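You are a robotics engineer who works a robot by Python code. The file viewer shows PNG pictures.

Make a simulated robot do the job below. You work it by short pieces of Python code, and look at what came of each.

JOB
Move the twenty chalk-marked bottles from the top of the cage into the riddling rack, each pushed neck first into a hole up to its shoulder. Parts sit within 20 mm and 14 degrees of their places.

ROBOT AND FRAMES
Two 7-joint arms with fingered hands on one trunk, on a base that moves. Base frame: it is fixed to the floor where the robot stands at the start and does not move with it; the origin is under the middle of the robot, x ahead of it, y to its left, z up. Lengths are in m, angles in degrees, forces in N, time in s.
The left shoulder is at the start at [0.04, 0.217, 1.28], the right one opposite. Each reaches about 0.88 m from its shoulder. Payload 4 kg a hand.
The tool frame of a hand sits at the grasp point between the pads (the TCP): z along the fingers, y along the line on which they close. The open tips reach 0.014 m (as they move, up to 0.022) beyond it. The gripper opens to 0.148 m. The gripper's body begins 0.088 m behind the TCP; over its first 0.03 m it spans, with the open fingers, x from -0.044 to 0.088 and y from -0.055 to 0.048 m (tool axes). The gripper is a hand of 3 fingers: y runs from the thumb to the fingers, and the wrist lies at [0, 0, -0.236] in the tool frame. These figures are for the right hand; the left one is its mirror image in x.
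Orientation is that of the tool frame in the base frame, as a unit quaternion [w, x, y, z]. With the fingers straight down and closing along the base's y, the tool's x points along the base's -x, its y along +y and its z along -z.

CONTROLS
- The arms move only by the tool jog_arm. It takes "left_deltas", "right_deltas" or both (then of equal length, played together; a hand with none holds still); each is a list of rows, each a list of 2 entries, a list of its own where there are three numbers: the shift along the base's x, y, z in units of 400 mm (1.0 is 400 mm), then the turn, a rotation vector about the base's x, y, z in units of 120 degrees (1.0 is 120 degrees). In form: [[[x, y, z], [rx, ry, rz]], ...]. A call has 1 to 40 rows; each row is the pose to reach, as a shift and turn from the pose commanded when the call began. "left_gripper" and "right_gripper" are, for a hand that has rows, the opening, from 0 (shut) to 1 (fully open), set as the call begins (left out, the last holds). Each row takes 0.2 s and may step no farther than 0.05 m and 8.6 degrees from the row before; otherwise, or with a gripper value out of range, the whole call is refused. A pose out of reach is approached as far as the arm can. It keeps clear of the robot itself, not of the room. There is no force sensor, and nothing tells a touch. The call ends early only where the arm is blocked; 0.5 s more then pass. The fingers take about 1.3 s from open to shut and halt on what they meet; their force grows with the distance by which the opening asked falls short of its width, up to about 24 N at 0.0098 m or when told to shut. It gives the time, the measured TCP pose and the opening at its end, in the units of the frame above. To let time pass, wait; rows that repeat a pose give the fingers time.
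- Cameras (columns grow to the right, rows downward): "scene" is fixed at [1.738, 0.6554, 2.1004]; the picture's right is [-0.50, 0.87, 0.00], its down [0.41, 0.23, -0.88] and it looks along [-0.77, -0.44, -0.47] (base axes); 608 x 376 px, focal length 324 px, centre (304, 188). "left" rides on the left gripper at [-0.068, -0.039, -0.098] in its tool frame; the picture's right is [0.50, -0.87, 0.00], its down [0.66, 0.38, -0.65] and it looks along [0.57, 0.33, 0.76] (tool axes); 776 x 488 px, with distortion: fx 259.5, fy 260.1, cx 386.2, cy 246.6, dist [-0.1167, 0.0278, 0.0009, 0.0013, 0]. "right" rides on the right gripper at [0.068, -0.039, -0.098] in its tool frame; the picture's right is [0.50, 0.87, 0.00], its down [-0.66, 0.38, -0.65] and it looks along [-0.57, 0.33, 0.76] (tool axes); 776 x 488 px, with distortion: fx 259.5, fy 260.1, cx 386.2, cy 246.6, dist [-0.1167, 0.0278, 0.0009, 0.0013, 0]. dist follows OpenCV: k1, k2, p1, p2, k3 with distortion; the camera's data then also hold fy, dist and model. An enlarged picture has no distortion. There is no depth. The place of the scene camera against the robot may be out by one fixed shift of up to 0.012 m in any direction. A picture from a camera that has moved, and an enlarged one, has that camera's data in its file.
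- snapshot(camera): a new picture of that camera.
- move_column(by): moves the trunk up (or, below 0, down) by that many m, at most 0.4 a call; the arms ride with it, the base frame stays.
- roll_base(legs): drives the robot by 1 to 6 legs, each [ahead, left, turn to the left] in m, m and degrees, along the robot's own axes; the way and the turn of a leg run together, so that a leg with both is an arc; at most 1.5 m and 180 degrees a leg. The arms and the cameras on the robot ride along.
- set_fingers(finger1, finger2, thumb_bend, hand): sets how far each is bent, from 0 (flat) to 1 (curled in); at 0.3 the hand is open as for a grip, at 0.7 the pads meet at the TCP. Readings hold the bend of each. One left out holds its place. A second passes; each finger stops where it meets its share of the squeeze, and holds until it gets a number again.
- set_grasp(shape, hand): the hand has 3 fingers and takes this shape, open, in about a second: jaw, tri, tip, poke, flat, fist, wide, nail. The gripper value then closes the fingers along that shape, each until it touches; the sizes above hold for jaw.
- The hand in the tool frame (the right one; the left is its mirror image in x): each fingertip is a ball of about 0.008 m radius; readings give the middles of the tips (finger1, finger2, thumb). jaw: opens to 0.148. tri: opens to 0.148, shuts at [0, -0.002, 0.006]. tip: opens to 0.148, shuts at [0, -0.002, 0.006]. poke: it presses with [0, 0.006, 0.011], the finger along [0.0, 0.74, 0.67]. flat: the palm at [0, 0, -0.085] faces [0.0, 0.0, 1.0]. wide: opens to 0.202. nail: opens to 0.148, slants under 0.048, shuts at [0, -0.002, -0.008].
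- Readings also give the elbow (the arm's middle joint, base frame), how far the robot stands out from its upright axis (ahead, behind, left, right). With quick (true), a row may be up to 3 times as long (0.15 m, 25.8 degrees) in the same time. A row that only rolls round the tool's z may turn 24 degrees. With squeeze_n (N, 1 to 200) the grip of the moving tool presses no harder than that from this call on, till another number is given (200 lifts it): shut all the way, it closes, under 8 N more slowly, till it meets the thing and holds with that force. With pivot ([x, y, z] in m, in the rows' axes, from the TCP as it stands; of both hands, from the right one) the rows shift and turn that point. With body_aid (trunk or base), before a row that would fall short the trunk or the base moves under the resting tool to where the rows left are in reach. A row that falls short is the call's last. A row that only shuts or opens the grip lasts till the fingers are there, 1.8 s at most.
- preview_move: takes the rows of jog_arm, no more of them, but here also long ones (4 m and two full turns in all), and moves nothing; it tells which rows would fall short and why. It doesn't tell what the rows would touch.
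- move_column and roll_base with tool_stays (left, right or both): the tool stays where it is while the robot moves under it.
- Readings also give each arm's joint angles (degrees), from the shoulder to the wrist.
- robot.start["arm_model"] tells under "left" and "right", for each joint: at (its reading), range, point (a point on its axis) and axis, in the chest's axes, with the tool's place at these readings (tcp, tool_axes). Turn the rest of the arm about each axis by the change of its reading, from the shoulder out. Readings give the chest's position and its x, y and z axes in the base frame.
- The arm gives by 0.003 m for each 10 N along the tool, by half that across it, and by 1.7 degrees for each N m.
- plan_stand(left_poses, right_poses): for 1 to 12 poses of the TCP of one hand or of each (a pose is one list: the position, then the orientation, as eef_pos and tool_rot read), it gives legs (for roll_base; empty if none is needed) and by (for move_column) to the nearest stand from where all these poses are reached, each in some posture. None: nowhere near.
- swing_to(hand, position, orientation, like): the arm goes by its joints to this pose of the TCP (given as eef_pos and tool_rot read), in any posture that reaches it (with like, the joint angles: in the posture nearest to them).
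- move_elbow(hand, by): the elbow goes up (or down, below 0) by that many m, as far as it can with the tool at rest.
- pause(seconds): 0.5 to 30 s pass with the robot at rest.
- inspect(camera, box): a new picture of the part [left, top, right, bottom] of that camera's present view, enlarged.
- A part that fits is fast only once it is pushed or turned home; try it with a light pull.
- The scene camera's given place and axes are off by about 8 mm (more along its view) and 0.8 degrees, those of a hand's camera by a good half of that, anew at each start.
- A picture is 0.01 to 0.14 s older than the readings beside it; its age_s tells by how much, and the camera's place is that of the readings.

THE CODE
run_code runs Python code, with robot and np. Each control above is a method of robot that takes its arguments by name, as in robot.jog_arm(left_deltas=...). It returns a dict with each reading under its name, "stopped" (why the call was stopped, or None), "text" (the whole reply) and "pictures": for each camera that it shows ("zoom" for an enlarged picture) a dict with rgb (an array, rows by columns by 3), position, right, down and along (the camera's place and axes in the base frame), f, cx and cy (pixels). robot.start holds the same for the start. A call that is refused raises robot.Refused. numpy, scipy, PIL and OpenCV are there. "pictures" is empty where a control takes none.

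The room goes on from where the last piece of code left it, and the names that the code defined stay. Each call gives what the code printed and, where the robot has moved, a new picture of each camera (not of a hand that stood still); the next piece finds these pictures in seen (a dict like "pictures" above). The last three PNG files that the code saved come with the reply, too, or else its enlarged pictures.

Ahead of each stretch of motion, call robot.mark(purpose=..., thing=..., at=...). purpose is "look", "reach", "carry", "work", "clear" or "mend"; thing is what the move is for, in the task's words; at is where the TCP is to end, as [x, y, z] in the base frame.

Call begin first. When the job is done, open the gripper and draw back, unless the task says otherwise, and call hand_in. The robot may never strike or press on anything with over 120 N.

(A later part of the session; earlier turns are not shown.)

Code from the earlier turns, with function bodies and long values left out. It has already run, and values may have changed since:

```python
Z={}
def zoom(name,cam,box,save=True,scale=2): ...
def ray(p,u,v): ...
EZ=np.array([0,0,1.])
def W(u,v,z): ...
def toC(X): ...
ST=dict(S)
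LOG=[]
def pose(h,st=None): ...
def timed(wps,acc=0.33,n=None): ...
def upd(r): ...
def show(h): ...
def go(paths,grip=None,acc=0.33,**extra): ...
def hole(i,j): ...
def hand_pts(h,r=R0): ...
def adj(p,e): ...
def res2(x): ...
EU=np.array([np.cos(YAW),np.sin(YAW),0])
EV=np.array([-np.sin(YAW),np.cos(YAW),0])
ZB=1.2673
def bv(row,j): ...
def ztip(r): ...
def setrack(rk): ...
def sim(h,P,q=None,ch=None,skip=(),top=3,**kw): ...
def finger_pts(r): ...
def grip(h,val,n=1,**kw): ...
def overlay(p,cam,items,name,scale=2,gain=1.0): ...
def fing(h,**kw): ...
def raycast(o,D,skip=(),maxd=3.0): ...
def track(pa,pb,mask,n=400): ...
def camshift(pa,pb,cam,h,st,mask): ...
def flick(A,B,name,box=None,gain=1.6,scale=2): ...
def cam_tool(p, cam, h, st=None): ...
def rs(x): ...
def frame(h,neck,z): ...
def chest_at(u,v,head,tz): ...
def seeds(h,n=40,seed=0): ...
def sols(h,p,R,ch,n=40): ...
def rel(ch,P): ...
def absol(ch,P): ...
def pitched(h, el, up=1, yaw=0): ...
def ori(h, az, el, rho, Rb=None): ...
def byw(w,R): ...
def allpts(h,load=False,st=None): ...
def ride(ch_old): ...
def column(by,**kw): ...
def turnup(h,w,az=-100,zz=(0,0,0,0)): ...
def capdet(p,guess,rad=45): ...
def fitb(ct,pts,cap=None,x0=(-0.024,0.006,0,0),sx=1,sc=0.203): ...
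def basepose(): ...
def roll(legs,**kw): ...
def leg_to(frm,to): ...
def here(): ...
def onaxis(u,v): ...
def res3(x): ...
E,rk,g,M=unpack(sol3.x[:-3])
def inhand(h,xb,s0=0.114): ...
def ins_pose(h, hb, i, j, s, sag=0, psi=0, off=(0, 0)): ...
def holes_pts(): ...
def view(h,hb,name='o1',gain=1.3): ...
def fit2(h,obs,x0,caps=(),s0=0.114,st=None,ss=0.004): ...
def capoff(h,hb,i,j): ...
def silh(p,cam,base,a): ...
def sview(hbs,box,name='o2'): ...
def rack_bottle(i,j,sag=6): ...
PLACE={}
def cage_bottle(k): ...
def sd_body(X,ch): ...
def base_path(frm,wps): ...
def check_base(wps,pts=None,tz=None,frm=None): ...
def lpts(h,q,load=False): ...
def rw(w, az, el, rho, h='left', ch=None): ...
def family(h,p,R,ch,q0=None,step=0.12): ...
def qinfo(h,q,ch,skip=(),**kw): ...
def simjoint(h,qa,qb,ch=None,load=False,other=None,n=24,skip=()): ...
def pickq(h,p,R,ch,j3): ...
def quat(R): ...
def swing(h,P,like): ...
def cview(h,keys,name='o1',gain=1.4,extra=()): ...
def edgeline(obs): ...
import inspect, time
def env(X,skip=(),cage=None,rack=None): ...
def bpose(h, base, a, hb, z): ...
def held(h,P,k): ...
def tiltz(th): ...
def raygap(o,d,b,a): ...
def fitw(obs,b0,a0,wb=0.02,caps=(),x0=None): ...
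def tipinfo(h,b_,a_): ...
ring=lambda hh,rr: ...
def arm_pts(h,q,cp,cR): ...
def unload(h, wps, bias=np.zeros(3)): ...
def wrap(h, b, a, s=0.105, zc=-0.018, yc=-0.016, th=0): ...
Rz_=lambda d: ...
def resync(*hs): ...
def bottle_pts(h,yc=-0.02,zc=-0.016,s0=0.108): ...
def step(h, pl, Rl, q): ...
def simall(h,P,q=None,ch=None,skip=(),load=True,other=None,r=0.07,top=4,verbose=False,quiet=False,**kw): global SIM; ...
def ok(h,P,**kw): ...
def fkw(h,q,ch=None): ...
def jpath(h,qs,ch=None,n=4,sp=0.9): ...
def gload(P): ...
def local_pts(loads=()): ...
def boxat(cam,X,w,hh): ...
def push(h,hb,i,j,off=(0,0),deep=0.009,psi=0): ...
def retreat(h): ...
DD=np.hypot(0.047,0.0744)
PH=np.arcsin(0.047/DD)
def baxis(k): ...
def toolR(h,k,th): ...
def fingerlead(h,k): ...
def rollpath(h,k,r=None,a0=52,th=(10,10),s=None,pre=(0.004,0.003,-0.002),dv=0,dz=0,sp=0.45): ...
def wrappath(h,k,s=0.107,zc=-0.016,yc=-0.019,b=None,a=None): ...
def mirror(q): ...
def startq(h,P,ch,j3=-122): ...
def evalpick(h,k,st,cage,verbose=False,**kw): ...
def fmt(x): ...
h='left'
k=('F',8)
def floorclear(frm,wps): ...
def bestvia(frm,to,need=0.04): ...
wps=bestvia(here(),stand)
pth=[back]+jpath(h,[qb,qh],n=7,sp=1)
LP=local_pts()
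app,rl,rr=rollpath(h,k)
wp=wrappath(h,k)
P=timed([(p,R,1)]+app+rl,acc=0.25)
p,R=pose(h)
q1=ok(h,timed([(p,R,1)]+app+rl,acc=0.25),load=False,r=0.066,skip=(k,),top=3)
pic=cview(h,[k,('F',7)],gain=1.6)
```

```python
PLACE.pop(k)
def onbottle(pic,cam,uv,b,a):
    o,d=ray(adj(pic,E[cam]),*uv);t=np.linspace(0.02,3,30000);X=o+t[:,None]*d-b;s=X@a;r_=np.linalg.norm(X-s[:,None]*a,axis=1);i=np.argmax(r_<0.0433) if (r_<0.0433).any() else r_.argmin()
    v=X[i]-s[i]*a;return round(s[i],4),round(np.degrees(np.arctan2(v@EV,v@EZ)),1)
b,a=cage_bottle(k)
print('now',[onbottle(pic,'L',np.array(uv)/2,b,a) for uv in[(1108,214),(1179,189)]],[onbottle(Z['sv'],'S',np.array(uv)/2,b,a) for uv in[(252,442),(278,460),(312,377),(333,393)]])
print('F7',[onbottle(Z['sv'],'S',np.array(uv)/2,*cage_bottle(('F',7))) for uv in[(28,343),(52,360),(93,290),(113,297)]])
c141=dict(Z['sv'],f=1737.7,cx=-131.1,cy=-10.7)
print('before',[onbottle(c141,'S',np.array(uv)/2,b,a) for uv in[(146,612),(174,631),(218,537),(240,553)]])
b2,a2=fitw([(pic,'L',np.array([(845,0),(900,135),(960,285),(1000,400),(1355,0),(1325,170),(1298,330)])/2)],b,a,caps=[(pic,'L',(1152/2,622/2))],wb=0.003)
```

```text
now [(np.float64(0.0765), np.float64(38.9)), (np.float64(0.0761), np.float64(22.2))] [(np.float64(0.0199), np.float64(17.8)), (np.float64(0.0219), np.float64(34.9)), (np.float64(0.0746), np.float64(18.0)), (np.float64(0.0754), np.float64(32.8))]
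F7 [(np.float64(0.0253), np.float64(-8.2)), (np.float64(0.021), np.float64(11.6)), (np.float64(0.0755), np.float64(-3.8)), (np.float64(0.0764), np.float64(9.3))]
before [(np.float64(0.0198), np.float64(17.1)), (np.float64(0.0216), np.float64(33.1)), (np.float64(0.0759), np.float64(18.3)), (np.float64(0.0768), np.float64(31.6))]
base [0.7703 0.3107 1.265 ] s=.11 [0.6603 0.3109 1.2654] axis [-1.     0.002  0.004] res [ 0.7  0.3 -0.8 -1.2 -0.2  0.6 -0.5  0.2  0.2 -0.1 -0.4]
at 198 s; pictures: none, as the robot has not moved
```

```python
def rollpath(h,k,r=None,a0=59,th=(10,10),s=None,pre=(0.008,0.006,0.004,-0.002),dv=0,dz=0,sp=0.4,kk=1.7,n=9):
    fl=fingerlead(h,k);r=r or (0.066 if fl else 0.078);s=s or (0.092 if fl else 0.104)
    lead=np.array([0,r/2 if fl else -r,0.006]);b,a=cage_bottle(k);G=b+a*s+dv*EV+dz*EZ;out=[]
    def at(ph,al,rho,t):
        R=toolR(h,k,t);return G+EV*(0.047+DD*np.sin(ph)-rho*np.sin(al))+EZ*(DD*np.cos(ph)-0.0744+rho*np.cos(al))-R@lead,R
    A0=np.radians(a0);p0,R0_=at(-PH,A0,0.053,th[0])
    app=[(p0+0.04*EZ+0.003*EV,R0_,0.7,0.02),(p0,R0_,0.25,0.002)]
    for f in np.linspace(0,1,n):
        ph=-PH+2*PH*f;out.append((*at(ph,A0-kk*(ph+PH),0.052-np.interp(f,[0,0.25,0.55,1],pre),np.interp(f,[0,1],th)),0.12 if f==0 else sp,0.002 if f==0 else 0.02))
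    return app,out,r
app,rl,rr=rollpath(h,k);p,R=pose(h)
pth=[(p+0.035*EZ-0.01*EU-0.02*EV,R,0.7,0.02)]+app+rl[:1]
ok(h,timed([(p,R,1)]+pth+rl[1:],acc=0.25),load=False,r=0.066,top=4)
robot.mark(purpose='mend',thing='chalk-marked bottle 3 (roll it free)',at=list(map(float,rl[-1][0])))
resync();r=go({h:pth},acc=0.25);print(ST[h+'_fingertips'],ST[h+'_bend']);tipinfo(h,*cage_bottle(k))
pic=cview(h,[k,('F',7)],gain=1.6)
```

```text
{'deg': [129, 56, -124, 37, -115, 132, -129], 'err': 0.0001, 'margin': (18.0, 3, 0), 'dq': 5, 'n': 23, 'elb': [0.41, 0.45, 1.46], 'clear': [('hand-F8', (-0.01, 12, 0)), ('hand-F7', (0.005, 11, 20)), ('hand-F6', (0.013, 10, 20)), ('hand-railL', (0.036, 22, 5))]}
left C [0.6777 0.2342 1.3032] err(tool) mm [ 1.3 -3.4 -1. ] deg [0.22 0.01 0.15] w 0.1147 q [121.9, 48.2, -112.4, 53.2, -107.7, 121.5, -97.3] elb [0.4322 0.4011 1.4617] t 200.7
[[-0.0579, 0.0313, 0.0061], [0.0574, 0.0295, 0.0062], [0.0001, -0.0671, 0.0057]] [0.39, 0.39, 0.39]
s 0.035 r 0.0492 dir [-0.   -0.87  0.49] [-0.   -0.94 -0.33]
s 0.151 r 0.0506 dir [ 0.   -0.87  0.49] [-0.   -0.95 -0.32]
s 0.094 r 0.1456 dir [-0.   -0.96  0.29] [-0.   -0.99 -0.12]
at 201 s; pictures: scene, left, o1.png
```

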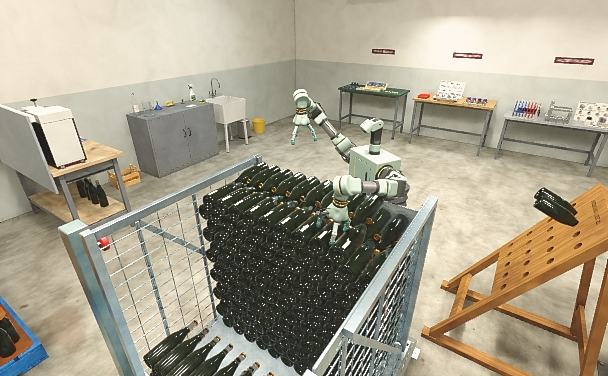

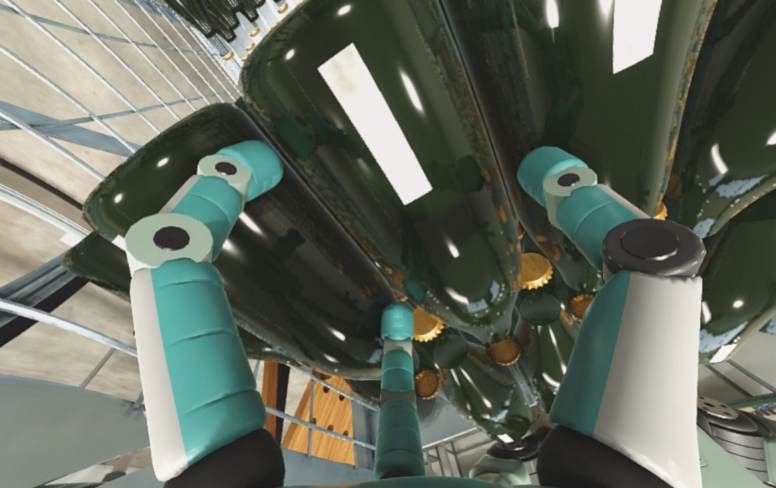

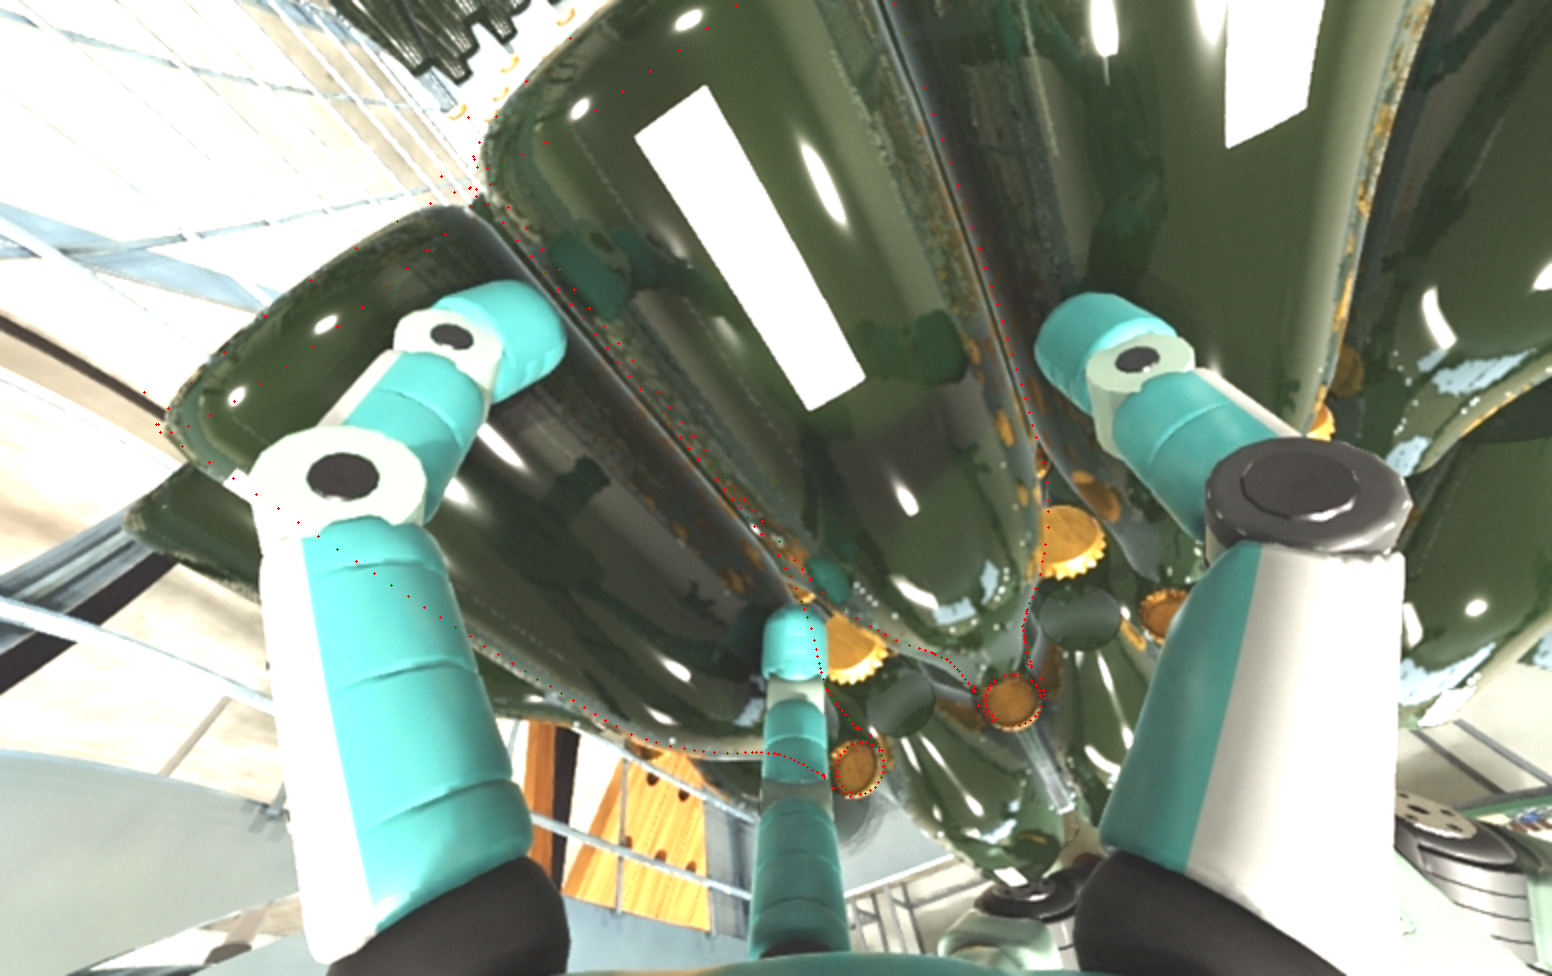

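```python
def shifted(h,wps,ref):
    # waypoints meant for the commanded pose, which now stands at ref
    p,R=pose(h);d=p-ref[0];dR=R@ref[1].T
    return [(w[0]+d,dR@w[1],*w[2:]) for w in wps]
def rolled(k,f):
    b,a=cage_bottle(k);ph=-PH+2*PH*f;return b+EV*(0.047+DD*np.sin(ph))+EZ*(DD*np.cos(ph)-0.0744),a
r=go({h:shifted(h,[(*w[:2],0.25,0.02) for w in rl[1:3]],rl[0])},acc=0.15);print(ST[h+'_fingertips'],ST[h+'_bend']);tipinfo(h,*rolled(k,0.25))
zoom('sv','scene',[330,210,410,280],save=False)
overlay(Z['sv'],'S',[(silh(Z['sv'],'S',*rolled(k,0.25)),(255,0,0)),(silh(Z['sv'],'S',*cage_bottle(k)),(0,255,255))],'o2',gain=1.5)
```

```text
left C [0.6756 0.2675 1.3363] err(tool) mm [ 3.5 -7.3 -6.9] deg [-0.01  0.12  0.02] w 0.1154 q [126.6, 47.8, -117.3, 47.2, -109.4, 127.8, -107.1] elb [0.4249 0.4037 1.4808] t 202.4
[[-0.0577, 0.0361, 0.0047], [0.0574, 0.0348, 0.0053], [0.0001, -0.066, 0.0056]] [0.38, 0.38, 0.39]
s 0.038 r 0.0549 dir [ 0.   -0.49  0.87] [ 0.   -0.63 -0.77]
s 0.153 r 0.0554 dir [ 0.   -0.51  0.86] [ 0.   -0.65 -0.76]
s 0.096 r 0.143 dir [-0.   -0.89  0.45] [ 0.   -0.96 -0.29]
sv {'position': array([1.738 , 0.6554, 2.1004]), 'right': array([-0.4956,  0.8685,  0.    ]), 'down': array([ 0.4051,  0.2311, -0.8846]), 'along': array([-0.7683, -0.4384, -0.4664]), 'f': 1737.7, 'cx': -50.5, 'cy': -118.2, 'age_s': 0.084} (376, 608, 3)
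at 202 s; pictures: scene, left, o2.png
```

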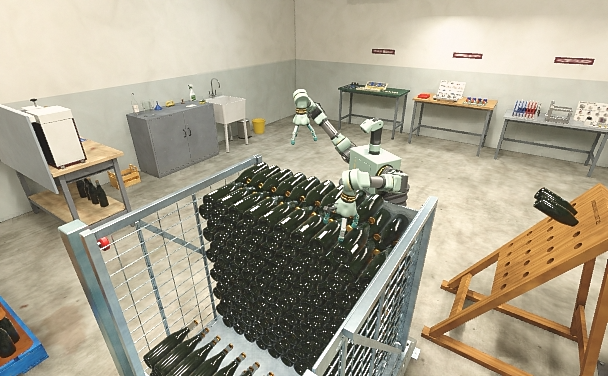

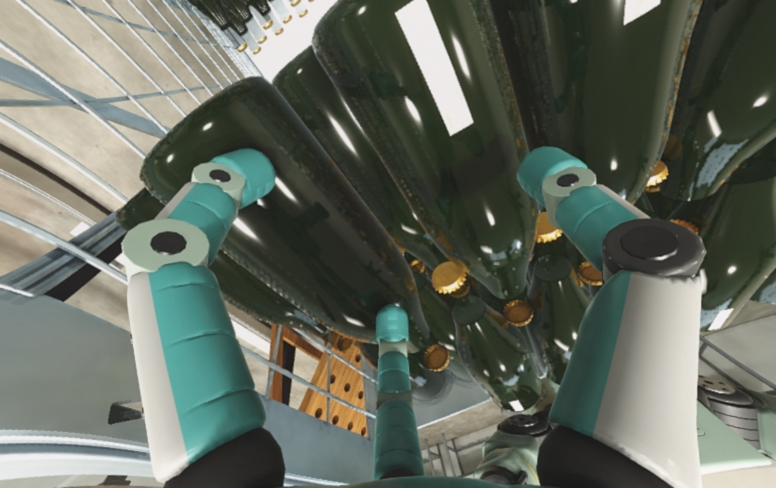

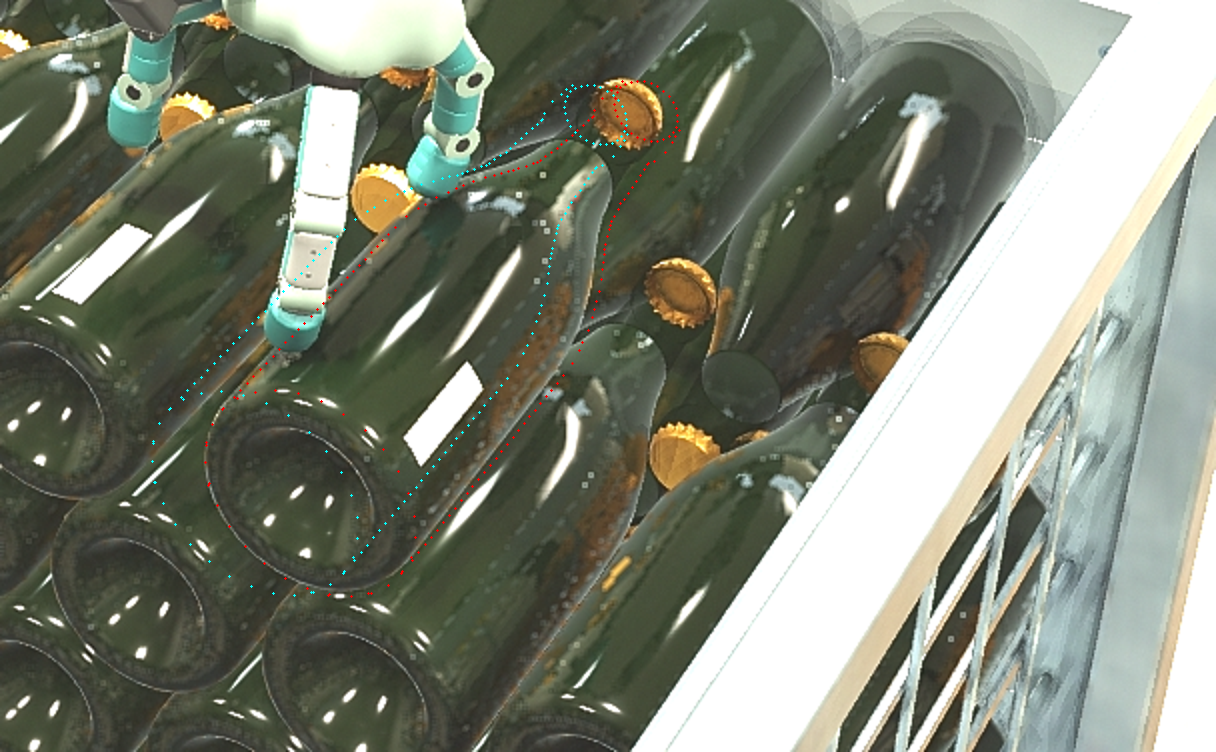

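```python
r=go({h:shifted(h,rl[3:],rl[2])},acc=0.2);print(ST[h+'_fingertips'],ST[h+'_bend']);tipinfo(h,*rolled(k,1))
PLACE[k]=rolled(k,1)
pic=cview(h,[k,('F',7)],gain=1.6)
zoom('sv','scene',[335,200,425,280],save=False)
overlay(Z['sv'],'S',[(silh(Z['sv'],'S',*cage_bottle(k)),(255,0,0))],'o2',gain=1.5,scale=1)
```

```text
left C [0.678  0.4113 1.3135] err(tool) mm [ 1.   0.3 -0.5] deg [0.23 0.13 0.14] w 0.1185 q [131.2, 56.6, -126.9, 39.0, -113.1, 131.4, -127.9] elb [0.4036 0.4582 1.4651] t 205.1
[[-0.0576, 0.0344, 0.0056], [0.0584, 0.0345, 0.0058], [-0.0004, -0.067, 0.0062]] [0.38, 0.38, 0.38]
s 0.035 r 0.0555 dir [0.   0.78 0.62] [ 0.    0.66 -0.75]
s 0.151 r 0.0558 dir [0.   0.79 0.62] [ 0.    0.66 -0.75]
s 0.093 r 0.0766 dir [ 0.   -0.73  0.68] [-0.   -0.84 -0.54]
sv {'position': array([1.738 , 0.6554, 2.1004]), 'right': array([-0.4956,  0.8685,  0.    ]), 'down': array([ 0.4051,  0.2311, -0.8846]), 'along': array([-0.7683, -0.4384, -0.4664]), 'f': 1520.5, 'cx': -53.2, 'cy': -56.4, 'age_s': 0.097} (376, 608, 3)
at 205 s; pictures: scene, right, left, o1.png, o2.png
```

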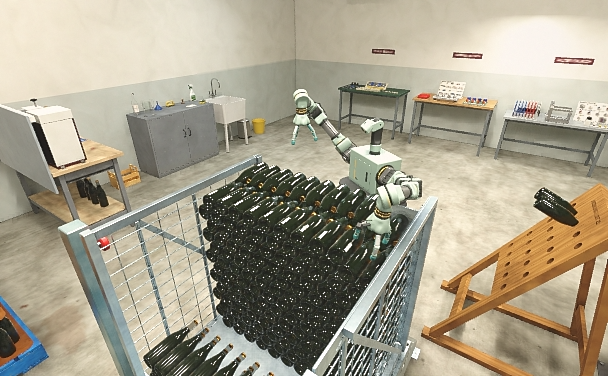

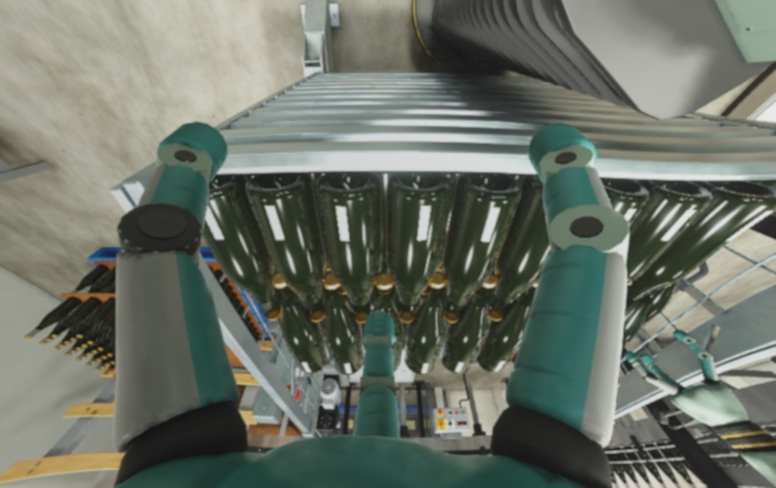

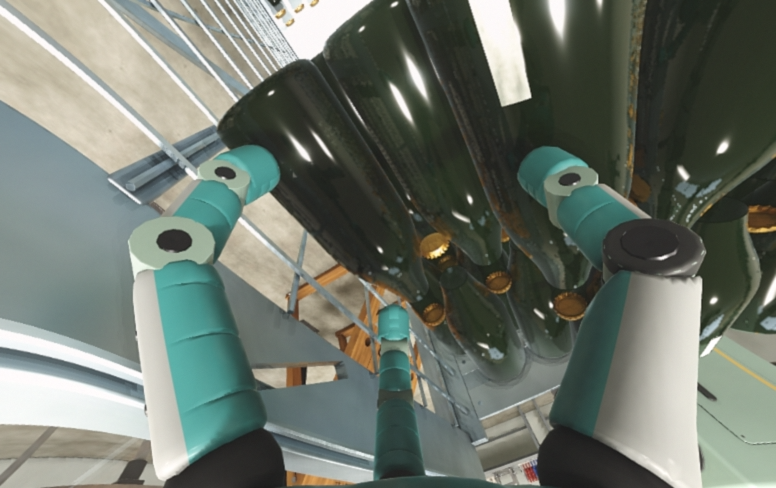

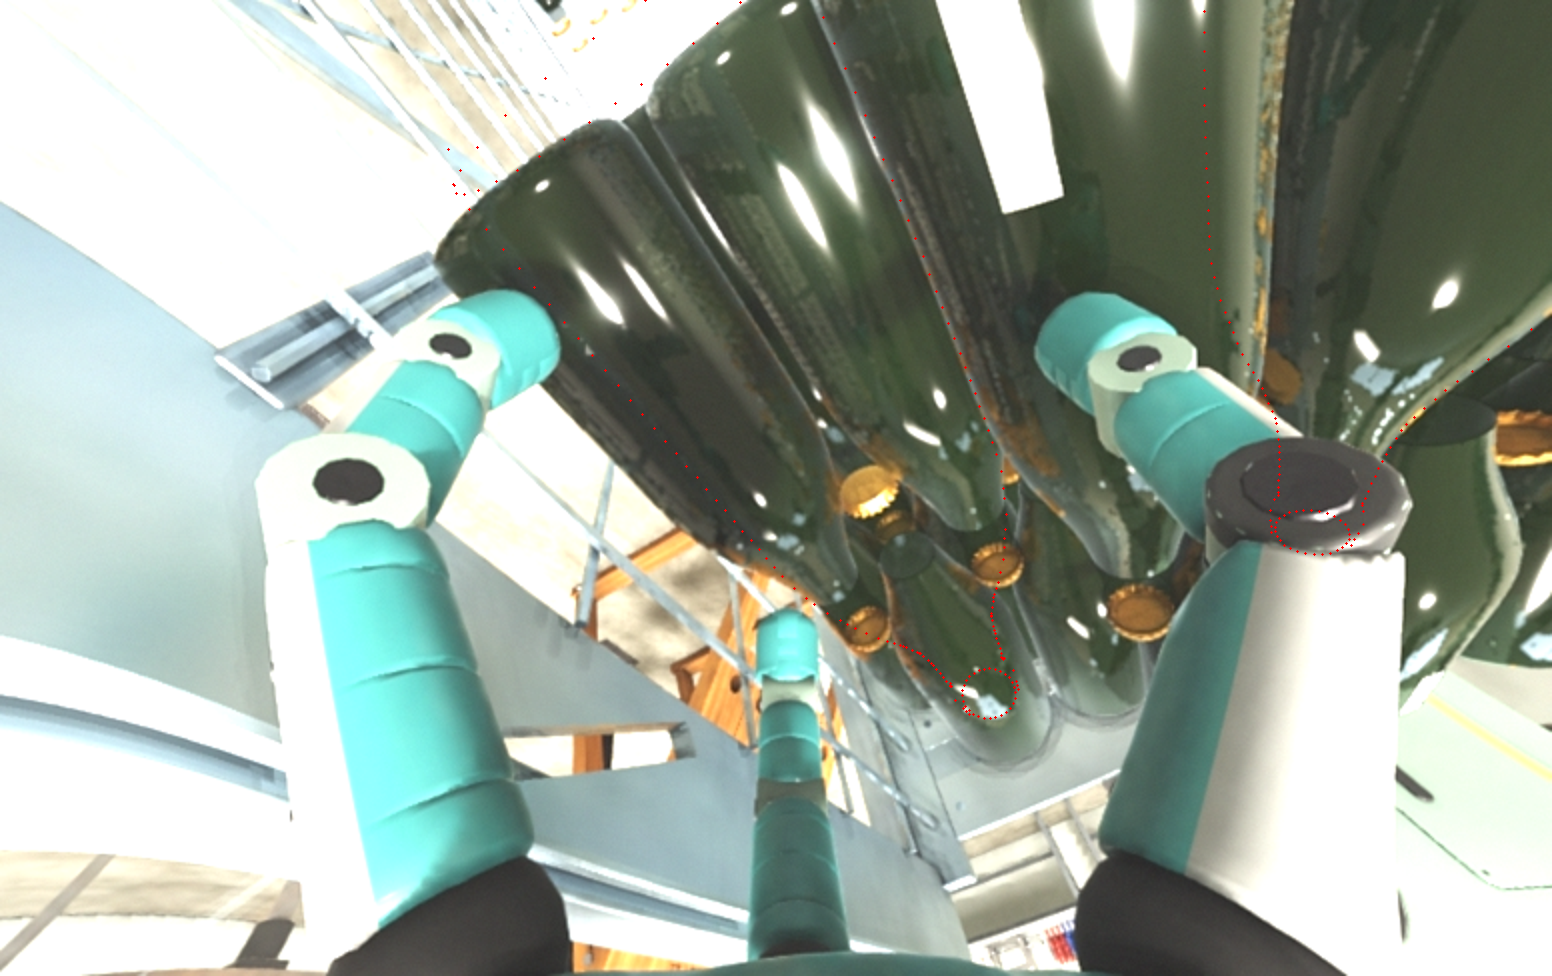

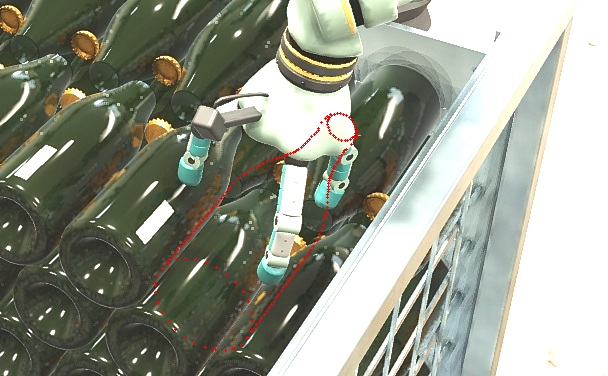

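```python
PLACE.pop(k)
for l in LOG[-4:]:
    print([x for x in l['text'].split('\n') if not x.startswith(('right_','left_tool','left_shape'))]);print()
print([np.round(toC(w[0]),4).tolist() for w in rl])
print(onbottle(pic,'L',np.array((1003,213))/2,*cage_bottle(k)),onbottle(pic,'L',np.array((1063,197))/2,*cage_bottle(k)))
```

```text
['clock: 197.8', 'left_eef_pos: [0.7058, 0.3683, 1.309]', 'left_gripper_width: 0.1164', 'left_bend: [0.38, 0.38, 0.38]', 'left_fingertips: [[-0.058, 0.0329, 0.0057], [0.0567, 0.034, 0.0039], [0.0002, -0.0657, 0.0057]]', 'left_joint angles: [131.6, 56.3, -129.9, 38.4, -110.3, 129.8, -127.8]', 'left_elbow: [0.4331, 0.4306, 1.4668]', "left joints allow a turn about the tool's z of: [40.0, -320.0]", 'trunk travel left (down, up): [-0.504, 0.002]', 'robot x, y, heading: [-0.0273, 0.1323, -34.1]', 'stands out: [0.575, 0.276, 0.7, 0.484]', 'chest position: [-0.0243, 0.1309, 1.3329]', 'chest axes: [[0.8288, -0.5596, -0.0037], [0.5596, 0.8288, -0.0013], [0.0038, -0.001, 1.0]]']

['clock: 200.7', 'left_eef_pos: [0.692, 0.1878, 1.3032]', 'left_gripper_width: 0.1147', 'left_bend: [0.39, 0.39, 0.39]', 'left_fingertips: [[-0.0579, 0.0313, 0.0061], [0.0574, 0.0295, 0.0062], [0.0001, -0.0671, 0.0057]]', 'left_joint angles: [121.9, 48.2, -112.4, 53.2, -107.7, 121.5, -97.3]', 'left_elbow: [0.4583, 0.371, 1.4617]', "left joints allow a turn about the tool's z of: [70.0, -290.0]", 'trunk travel left (down, up): [-0.504, 0.002]', 'robot x, y, heading: [-0.0273, 0.1322, -34.2]', 'stands out: [0.664, 0.276, 0.552, 0.487]', 'chest position: [-0.0255, 0.1292, 1.3319]', 'chest axes: [[0.8285, -0.5599, -0.0042], [0.5599, 0.8285, 0.0005], [0.0032, -0.0028, 1.0]]']

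['clock: 202.4', 'left_eef_pos: [0.6921, 0.2212, 1.3363]', 'left_gripper_width: 0.1154', 'left_bend: [0.38, 0.38, 0.39]', 'left_fingertips: [[-0.0577, 0.0361, 0.0047], [0.0574, 0.0348, 0.0053], [0.0001, -0.066, 0.0056]]', 'left_joint angles: [126.6, 47.8, -117.3, 47.2, -109.4, 127.8, -107.1]', 'left_elbow: [0.4512, 0.374, 1.4808]', "left joints allow a turn about the tool's z of: [60.0, -300.0]", 'trunk travel left (down, up): [-0.504, 0.002]', 'robot x, y, heading: [-0.0273, 0.1323, -34.1]', 'stands out: [0.646, 0.276, 0.57, 0.489]', 'chest position: [-0.0276, 0.1271, 1.3322]', 'chest axes: [[0.8288, -0.5595, -0.0037], [0.5595, 0.8288, 0.0021], [0.0019, -0.0039, 1.0]]']

['clock: 205.1', 'left_eef_pos: [0.7043, 0.3645, 1.3135]', 'left_gripper_width: 0.1185', 'left_bend: [0.38, 0.38, 0.38]', 'left_fingertips: [[-0.0576, 0.0344, 0.0056], [0.0584, 0.0345, 0.0058], [-0.0004, -0.067, 0.0062]]', 'left_joint angles: [131.2, 56.6, -126.9, 39.0, -113.1, 131.4, -127.9]', 'left_elbow: [0.4337, 0.4299, 1.4651]', "left joints allow a turn about the tool's z of: [40.0, -320.0]", 'trunk travel left (down, up): [-0.504, 0.002]', 'robot x, y, heading: [-0.0273, 0.1322, -34.1]', 'stands out: [0.576, 0.276, 0.696, 0.484]', 'chest position: [-0.0236, 0.1304, 1.3329]', 'chest axes: [[0.8288, -0.5596, -0.0036], [0.5596, 0.8288, -0.0011], [0.0035, -0.0011, 1.0]]']

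[[0.679, 0.2373, 1.3016], [0.679, 0.254, 1.3165], [0.679, 0.2735, 1.3283], [0.679, 0.2953, 1.3363], [0.679, 0.3186, 1.3401], [0.679, 0.3426, 1.34], [0.679, 0.3666, 1.3356], [0.679, 0.3897, 1.3266], [0.679, 0.4109, 1.3131]]
(np.float64(0.0711), np.float64(55.5)) (np.float64(0.071), np.float64(38.3))
at 205 s; pictures: none, as the robot has not moved
```

```python
c202=dict(Z['sv'],f=1737.7,cx=-50.5,cy=-118.2)
b2,a2=fitw([(c202,'S',np.array([(208,440),(250,560),(340,590),(420,545),(520,425),(582,330),(610,190),(350,268),(530,160)])/2)],*rolled(k,0.25),caps=[(c202,'S',(628/2,115/2))],wb=0.001)
print(np.round(toC(rolled(k,0.25)[0]),4))
print([onbottle(c202,'S',np.array(uv)/2,b2,a2) for uv in[(403,437),(422,465),(470,362),(483,390)]])
for s_ in(0,0.04,0.1,0.15): 
    d=toC(b2+s_*a2)[1:]-[0.3535,ZB-0.0744];print(s_,np.round(np.hypot(*d),4),np.round(np.degrees(np.arctan2(*d)),1))
b3,a3=fitw([(pic,'L',np.array([(812,0),(870,130),(930,280),(985,410),(1283,0),(1272,170),(1265,330)])/2)],*cage_bottle(k),caps=[(pic,'L',(1141/2,611/2))],wb=0.01)
zoom('sv','scene',[330,205,410,275],save=False)
overlay(Z['sv'],'S',[(silh(Z['sv'],'S',*cage_bottle(k_)),(255,0,0)) for k_ in[k,('F',7),('N',8)]],'o2',gain=1.5)
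```

```text
base [0.7709 0.3299 1.28  ] s=.11 [0.661  0.3269 1.2777] axis [-0.999 -0.027 -0.021] res [-0.4  1.9 -1.  -0.7  1.   0.9 -2.3 -0.  -0.2 -0.   0.1 -0.  -0.1]
[0.771  0.329  1.2774]
[(np.float64(0.0147), np.float64(44.5)), (np.float64(0.0162), np.float64(61.4)), (np.float64(0.0711), np.float64(46.5)), (np.float64(0.0698), np.float64(61.6))]
0 0.0902 -15.2
0.04 0.0897 -16.0
0.1 0.089 -17.2
0.15 0.0884 -18.2
base [0.7708 0.3107 1.2645] s=.11 [0.6608 0.3094 1.2643] axis [-1.    -0.011 -0.002] res [ 0.1 -0.1  0.6 -0.8 -0.5  0.2  0.3  0.   0.1 -0.1 -0.2]
sv {'position': array([1.738 , 0.6554, 2.1004]), 'right': array([-0.4956,  0.8685,  0.    ]), 'down': array([ 0.4051,  0.2311, -0.8846]), 'along': array([-0.7683, -0.4384, -0.4664]), 'f': 1737.7, 'cx': -50.5, 'cy': -91.3, 'age_s': 0.097} (376, 608, 3)
at 205 s; pictures: o2.png
```

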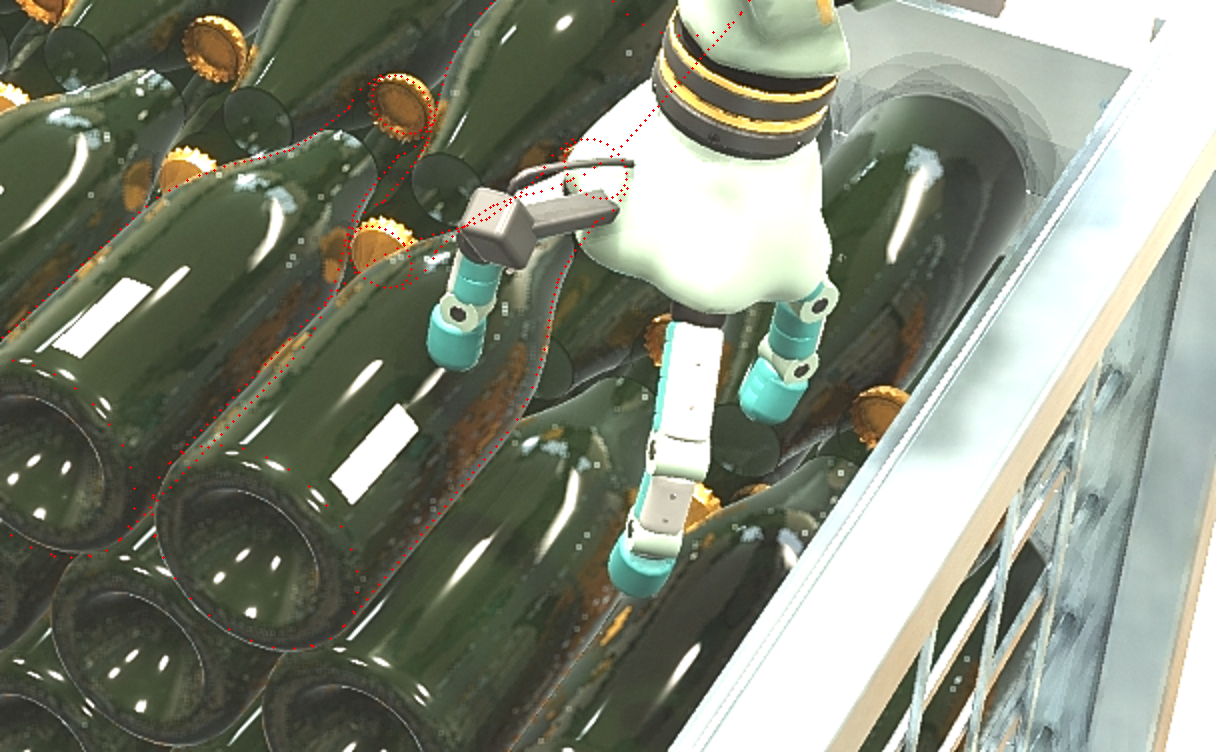

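```python
PLACE[k]=(W(0.775,bv(*k),ZB),-EU)
app,rl,rr=rollpath(h,k,r=0.06,s=0.083,th=(14,12),pre=(0.008,0.005,0.004,-0.001));p,R=pose(h)
pth=[(p+0.03*EZ-0.01*EU-0.02*EV,R,0.7,0.02),(app[0][0]-0.008*EU,*app[0][1:])]+app[1:]+rl[:5]
ok(h,timed([(p,R,1)]+pth+rl[5:],acc=0.25),load=False,r=0.06,top=4);print(min(np.degrees(q[3]) for q in SIM['Q']))
resync();r=go({h:pth},acc=0.2,grip={h:0.72});print(ST[h+'_fingertips'],ST[h+'_bend'],ST['chest position']);tipinfo(h,*rolled(k,0.5))
zoom('sv','scene',[330,205,410,275],save=False)
overlay(Z['sv'],'S',[(silh(Z['sv'],'S',*rolled(k,0.5)),(255,0,0))],'o2',gain=1.5)
```

```text
{'deg': [124, 51, -124, 22, -114, 136, -140], 'err': 0.0001, 'margin': (20.2, 4, 22), 'dq': 5, 'n': 23, 'elb': [0.43, 0.42, 1.46], 'clear': [('hand-F8', (-0.009, 12, 10)), ('hand-F7', (0.003, 11, 20)), ('hand-F6', (0.024, 10, 20)), ('hand-railL', (0.031, 22, 5))]}
22.206656224095884
left C [0.6938 0.3226 1.3429] err(tool) mm [-1.8  0.1 -1.7] deg [-0.02 -0.2   0.07] w 0.1082 q [127.0, 47.3, -122.3, 33.3, -108.8, 132.1, -122.8] elb [0.4259 0.4008 1.481 ] t 209.4
[[-0.0542, 0.0308, 0.0065], [0.0526, 0.0316, 0.0056], [0.0003, -0.0622, 0.0057]] [0.41, 0.41, 0.41] [-0.0233, 0.1299, 1.3329]
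s 0.027 r 0.049 dir [ 0.   -0.05  1.  ] [-0.   -0.27 -0.96]
s 0.134 r 0.0493 dir [ 0.   -0.03  1.  ] [-0.   -0.25 -0.97]
s 0.082 r 0.1164 dir [ 0.  -0.8  0.6] [-0.   -0.91 -0.41]
sv {'position': array([1.738 , 0.6554, 2.1004]), 'right': array([-0.4956,  0.8685,  0.    ]), 'down': array([ 0.4051,  0.2311, -0.8846]), 'along': array([-0.7683, -0.4384, -0.4664]), 'f': 1737.7, 'cx': -50.5, 'cy': -91.3, 'age_s': 0.074} (376, 608, 3)
at 209 s; pictures: scene, left, o2.png
```

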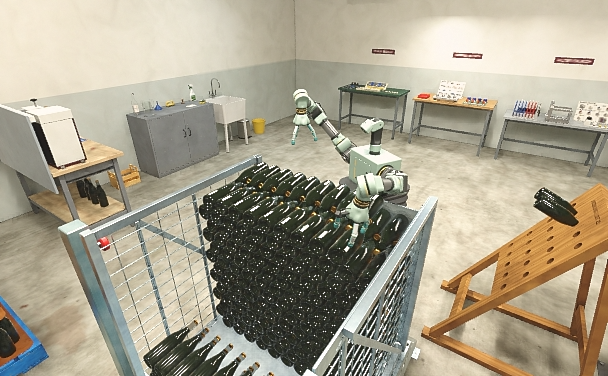

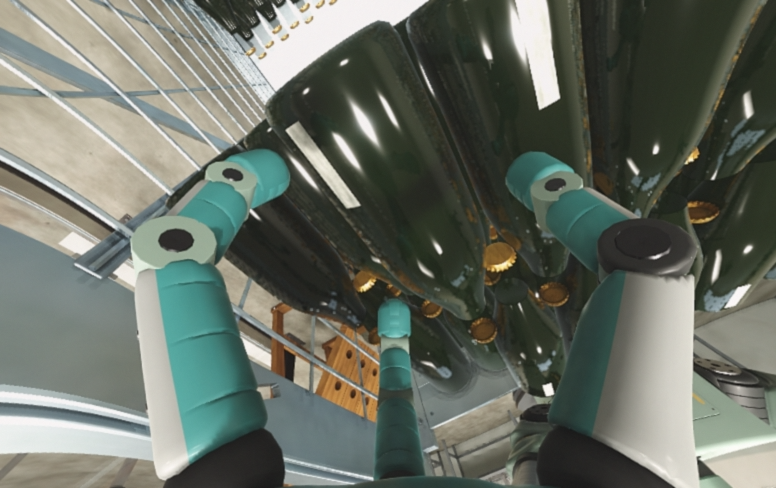

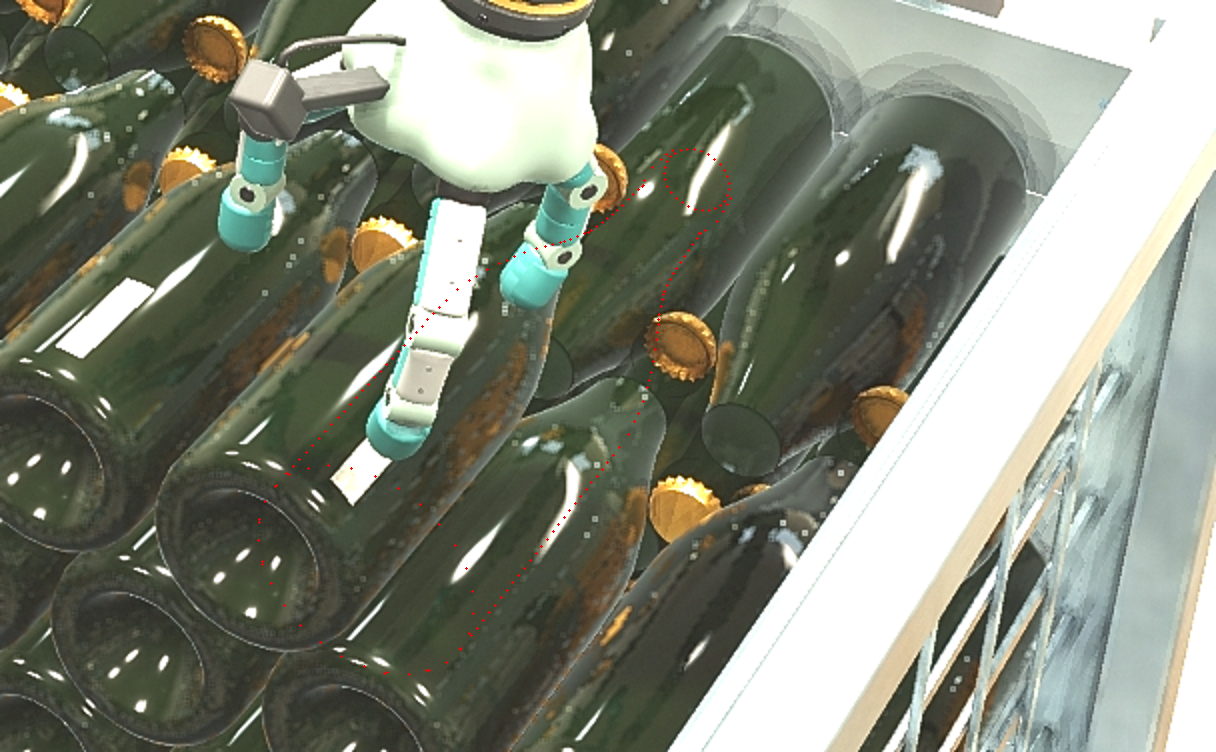

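```python
def tipcurve(a0,pre,kk=1.7,fs=(0,0.25,0.55,1),n=9):
    out=[]
    for f in np.linspace(0,1,n):
        ph=-PH+2*PH*f;al=np.radians(a0)-kk*(ph+PH);rho=0.052-np.interp(f,fs,pre);out.append([0.047+DD*np.sin(ph)-rho*np.sin(al),DD*np.cos(ph)-0.0744+rho*np.cos(al)])
    p0=np.array([-0.053*np.sin(np.radians(a0)),0.053*np.cos(np.radians(a0))]);return p0,np.array(out)
I3=np.eye(3)
def rows2(start,wps,acc):
    P=timed([(np.array([0,*start]),I3,1)]+[(np.array([0,*w[0]]),I3,*w[1:]) for w in wps],acc);return [x[0][1:] for x in P]
def sim2(rows,start,T,marks=()):
    # bottle on two fixed bottles, pushed by a sprung fingertip; T: dict of parameter arrays
    n=len(T['mg']);dt=0.0005;m=1.6;Rb=0.044;Ii=0.55*m*Rb**2;kc=6e4;cc=250
    x=np.zeros((n,2));x[:,1]=-0.00018;v=np.zeros((n,2));th=np.zeros(n);w=np.zeros(n);tip=np.tile(start,(n,1))+T['off'];vt=np.zeros((n,2));mt=0.15
    c1=np.tile(start,(n,1)).astype(float);c2=c1.copy();C=[np.array([cx,-0.0744]) for cx in(-0.047,0.047,0.141)]+[np.array([-0.094,0.0])];S=np.zeros((len(C)+1,n))
    pts=np.array([start]+list(rows)+[rows[-1]]*4);rec={};Fm=np.zeros(n);vm=np.zeros(n);xm=np.zeros(n)
    for it in range((len(pts)-1)*400):
        i,fr=divmod(it,400);u=pts[i]+(pts[i+1]-pts[i])*fr/400
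        c1+=(u-c1)*dt/T['tau'][:,None];c2+=(c1-c2)*dt/T['tau'][:,None]
        F=np.zeros((n,2));F[:,1]=-m*9.81;M=np.zeros(n)
        for j,c in enumerate(C):
            d=x-c;L=np.hypot(*d.T);nn=d/L[:,None];tt=np.stack([nn[:,1],-nn[:,0]],1);N=np.maximum(0,(2*Rb-L)*kc-cc*(v*nn).sum(1))*(L<2*Rb)
            vs=(v*tt).sum(1)-w*Rb;S[j]=np.clip(S[j]-vs*dt*3e4,-T['mg']*N,T['mg']*N);f=np.clip(S[j]-30*vs,-T['mg']*N,T['mg']*N);F+=N[:,None]*nn+f[:,None]*tt;M-=f*Rb
        d=tip-x;L=np.hypot(*d.T);nn=d/L[:,None];tt=np.stack([nn[:,1],-nn[:,0]],1);N=np.maximum(0,(T['rho']-L)*1.2e4-20*((vt-v)*nn).sum(1))*(L<T['rho'])
        vs=((vt-v)*tt).sum(1)-w*Rb;S[-1]=np.clip(S[-1]+vs*dt*1e4,-T['mt']*N,T['mt']*N);f=np.clip(S[-1]+10*vs,-T['mt']*N,T['mt']*N)
        Fb=-N[:,None]*nn+f[:,None]*tt;F+=Fb;M+=f*Rb-0.002*w
        Ft=-Fb+T['k']*(c2+T['off']-tip)+40*(-vt);Ft[:,0]+=T['sp']*np.maximum(0,-Fb[:,1])
        vt+=Ft/mt*dt;tip+=vt*dt;v+=F/m*dt;x+=v*dt;w+=M/Ii*dt;th+=w*dt;Fm=np.maximum(Fm,N);vm=np.maximum(vm,np.hypot(*v.T));xm=np.maximum(xm,x[:,0])
        if fr==399 and i+1 in marks: rec[i+1]=dict(x=x.copy(),th=np.degrees(th),N=N.copy(),d=tip-c2-T['off'])
    return dict(x=x,th=np.degrees(th),Fm=Fm,vm=vm,xm=xm,rec=rec)
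rg=np.random.default_rng(0);n=1500
T=dict(mg=np.exp(rg.uniform(np.log(0.03),np.log(0.8),n)),mt=np.exp(rg.uniform(np.log(0.05),np.log(1.3),n)),rho=rg.uniform(0.051,0.056,n),tau=rg.uniform(0.07,0.13,n),k=np.stack([rg.uniform(700,3000,n),rg.uniform(1500,3300,n)],1),off=rg.normal(0,0.002,(n,2)),sp=rg.uniform(0,0.5,n))
t0=time.time();st0=np.array([-0.042,0.075])
p0,c=tipcurve(52,(0.004,0.003,-0.002),fs=(0,0.55,1));A1=sim2(rows2(st0,[(p0,0.25,0.002),(c[0],0.15,0.003)]+[(x,0.45,0.02) for x in c[1:]],0.25),st0,T)
p0,c=tipcurve(59,(0.008,0.006,0.004,-0.002));ra=rows2(st0,[(p0,0.25,0.002),(c[0],0.12)],0.25);ra+=[ra[-1]]*5;rb=rows2(c[0],[(x,0.25,0.02) for x in c[1:3]],0.15);rb+=[rb[-1]]*5
A2=sim2(ra+rb+rows2(c[2],[(x,0.4,0.02) for x in c[3:]],0.2),st0,T,marks=(len(ra),len(ra)+len(rb)))
p0,c=tipcurve(59,(0.008,0.005,0.004,-0.001));A3=sim2(rows2(st0,[(p0,0.25,0.002),(c[0],0.12,0.002)]+[(x,0.4,0.02) for x in c[1:5]],0.2),st0,T)
q_=A2['rec'][len(ra)+len(rb)]
c1_=(A1['x'][:,0]<0.02)&(abs(A1['th'])<7);c2a=(abs(q_['x'][:,0]-0.0207)<0.005);c2b=(A2['x'][:,0]<0.02);c3_=(A3['x'][:,0]<0.02)&(abs(A3['th'])<7)
print(time.time()-t0,c1_.sum(),c2a.sum(),(c2a&c2b).sum(),c3_.sum(),(c1_&c2a&c2b&c3_).sum())
for i in np.where(c2a&c2b)[0][:40]: print(bool(c1_[i]),bool(c3_[i]),'mg %.2f mt %.2f rho %.4f'%(T['mg'][i],T['mt'][i],T['rho'][i]),T['k'][i].round(),(T['off'][i]*1000).round(1),'sp %.2f'%T['sp'][i],'| x %.4f spin %.0f N %.0f'%(q_['x'][i,0],q_['th'][i],q_['N'][i]),(q_['d'][i]*1000).round(1),'end spin %.0f'%A2['th'][i],'%.0f %.0f'%(A1['th'][i],A3['th'][i]))
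```

```text
52.70371103286743 804 1052 11 339 6
True True mg 0.05 mt 0.05 rho 0.0547 [2019. 2566.] [3.3 2.9] sp 0.08 | x 0.0228 spin 32 N 15 [-3.2  5.1] end spin -1 -0 -0
True False mg 0.70 mt 0.16 rho 0.0516 [2191. 1534.] [2.1 0.7] sp 0.46 | x 0.0219 spin 31 N 10 [-0.8  5.2] end spin 1 0 62
False False mg 0.04 mt 0.46 rho 0.0517 [2338. 2385.] [1.8 0.7] sp 0.44 | x 0.0220 spin 30 N 13 [-0.8  4.8] end spin 96 54 68
True True mg 0.69 mt 1.28 rho 0.0514 [2565. 2654.] [0.1 5.6] sp 0.29 | x 0.0203 spin 29 N 2 [-1.   0.2] end spin 2 0 1
True True mg 0.05 mt 0.06 rho 0.0535 [1981. 2038.] [1.5 0.8] sp 0.05 | x 0.0225 spin 32 N 13 [-3.2  5.3] end spin -2 -0 -0
True True mg 0.26 mt 0.09 rho 0.0517 [2416. 1844.] [-0.3 -0.8] sp 0.33 | x 0.0221 spin 32 N 11 [-1.4  4.9] end spin -2 0 -0
True False mg 0.49 mt 0.09 rho 0.0512 [2591. 2089.] [ 4.2 -0.6] sp 0.45 | x 0.0223 spin 32 N 15 [-0.4  6.5] end spin 1 0 63
False False mg 0.04 mt 0.96 rho 0.0535 [2233. 1576.] [ 3.5 -0.2] sp 0.48 | x 0.0229 spin 30 N 15 [-0.3  8.3] end spin 113 64 62
True False mg 0.08 mt 0.13 rho 0.0512 [2697. 2145.] [1.9 0.8] sp 0.02 | x 0.0215 spin 31 N 10 [-2.1  3.9] end spin 2 0 62
True True mg 0.77 mt 0.07 rho 0.0515 [2016. 2437.] [ 0.3 -0. ] sp 0.44 | x 0.0225 spin 32 N 12 [-1.1  4.2] end spin 1 0 -0
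True True mg 0.43 mt 0.21 rho 0.0517 [2321. 3012.] [-1.8  2.3] sp 0.32 | x 0.0186 spin 27 N 8 [-1.4  2.2] end spin 1 0 0
at 209 s; pictures: none, as the robot has not moved
```

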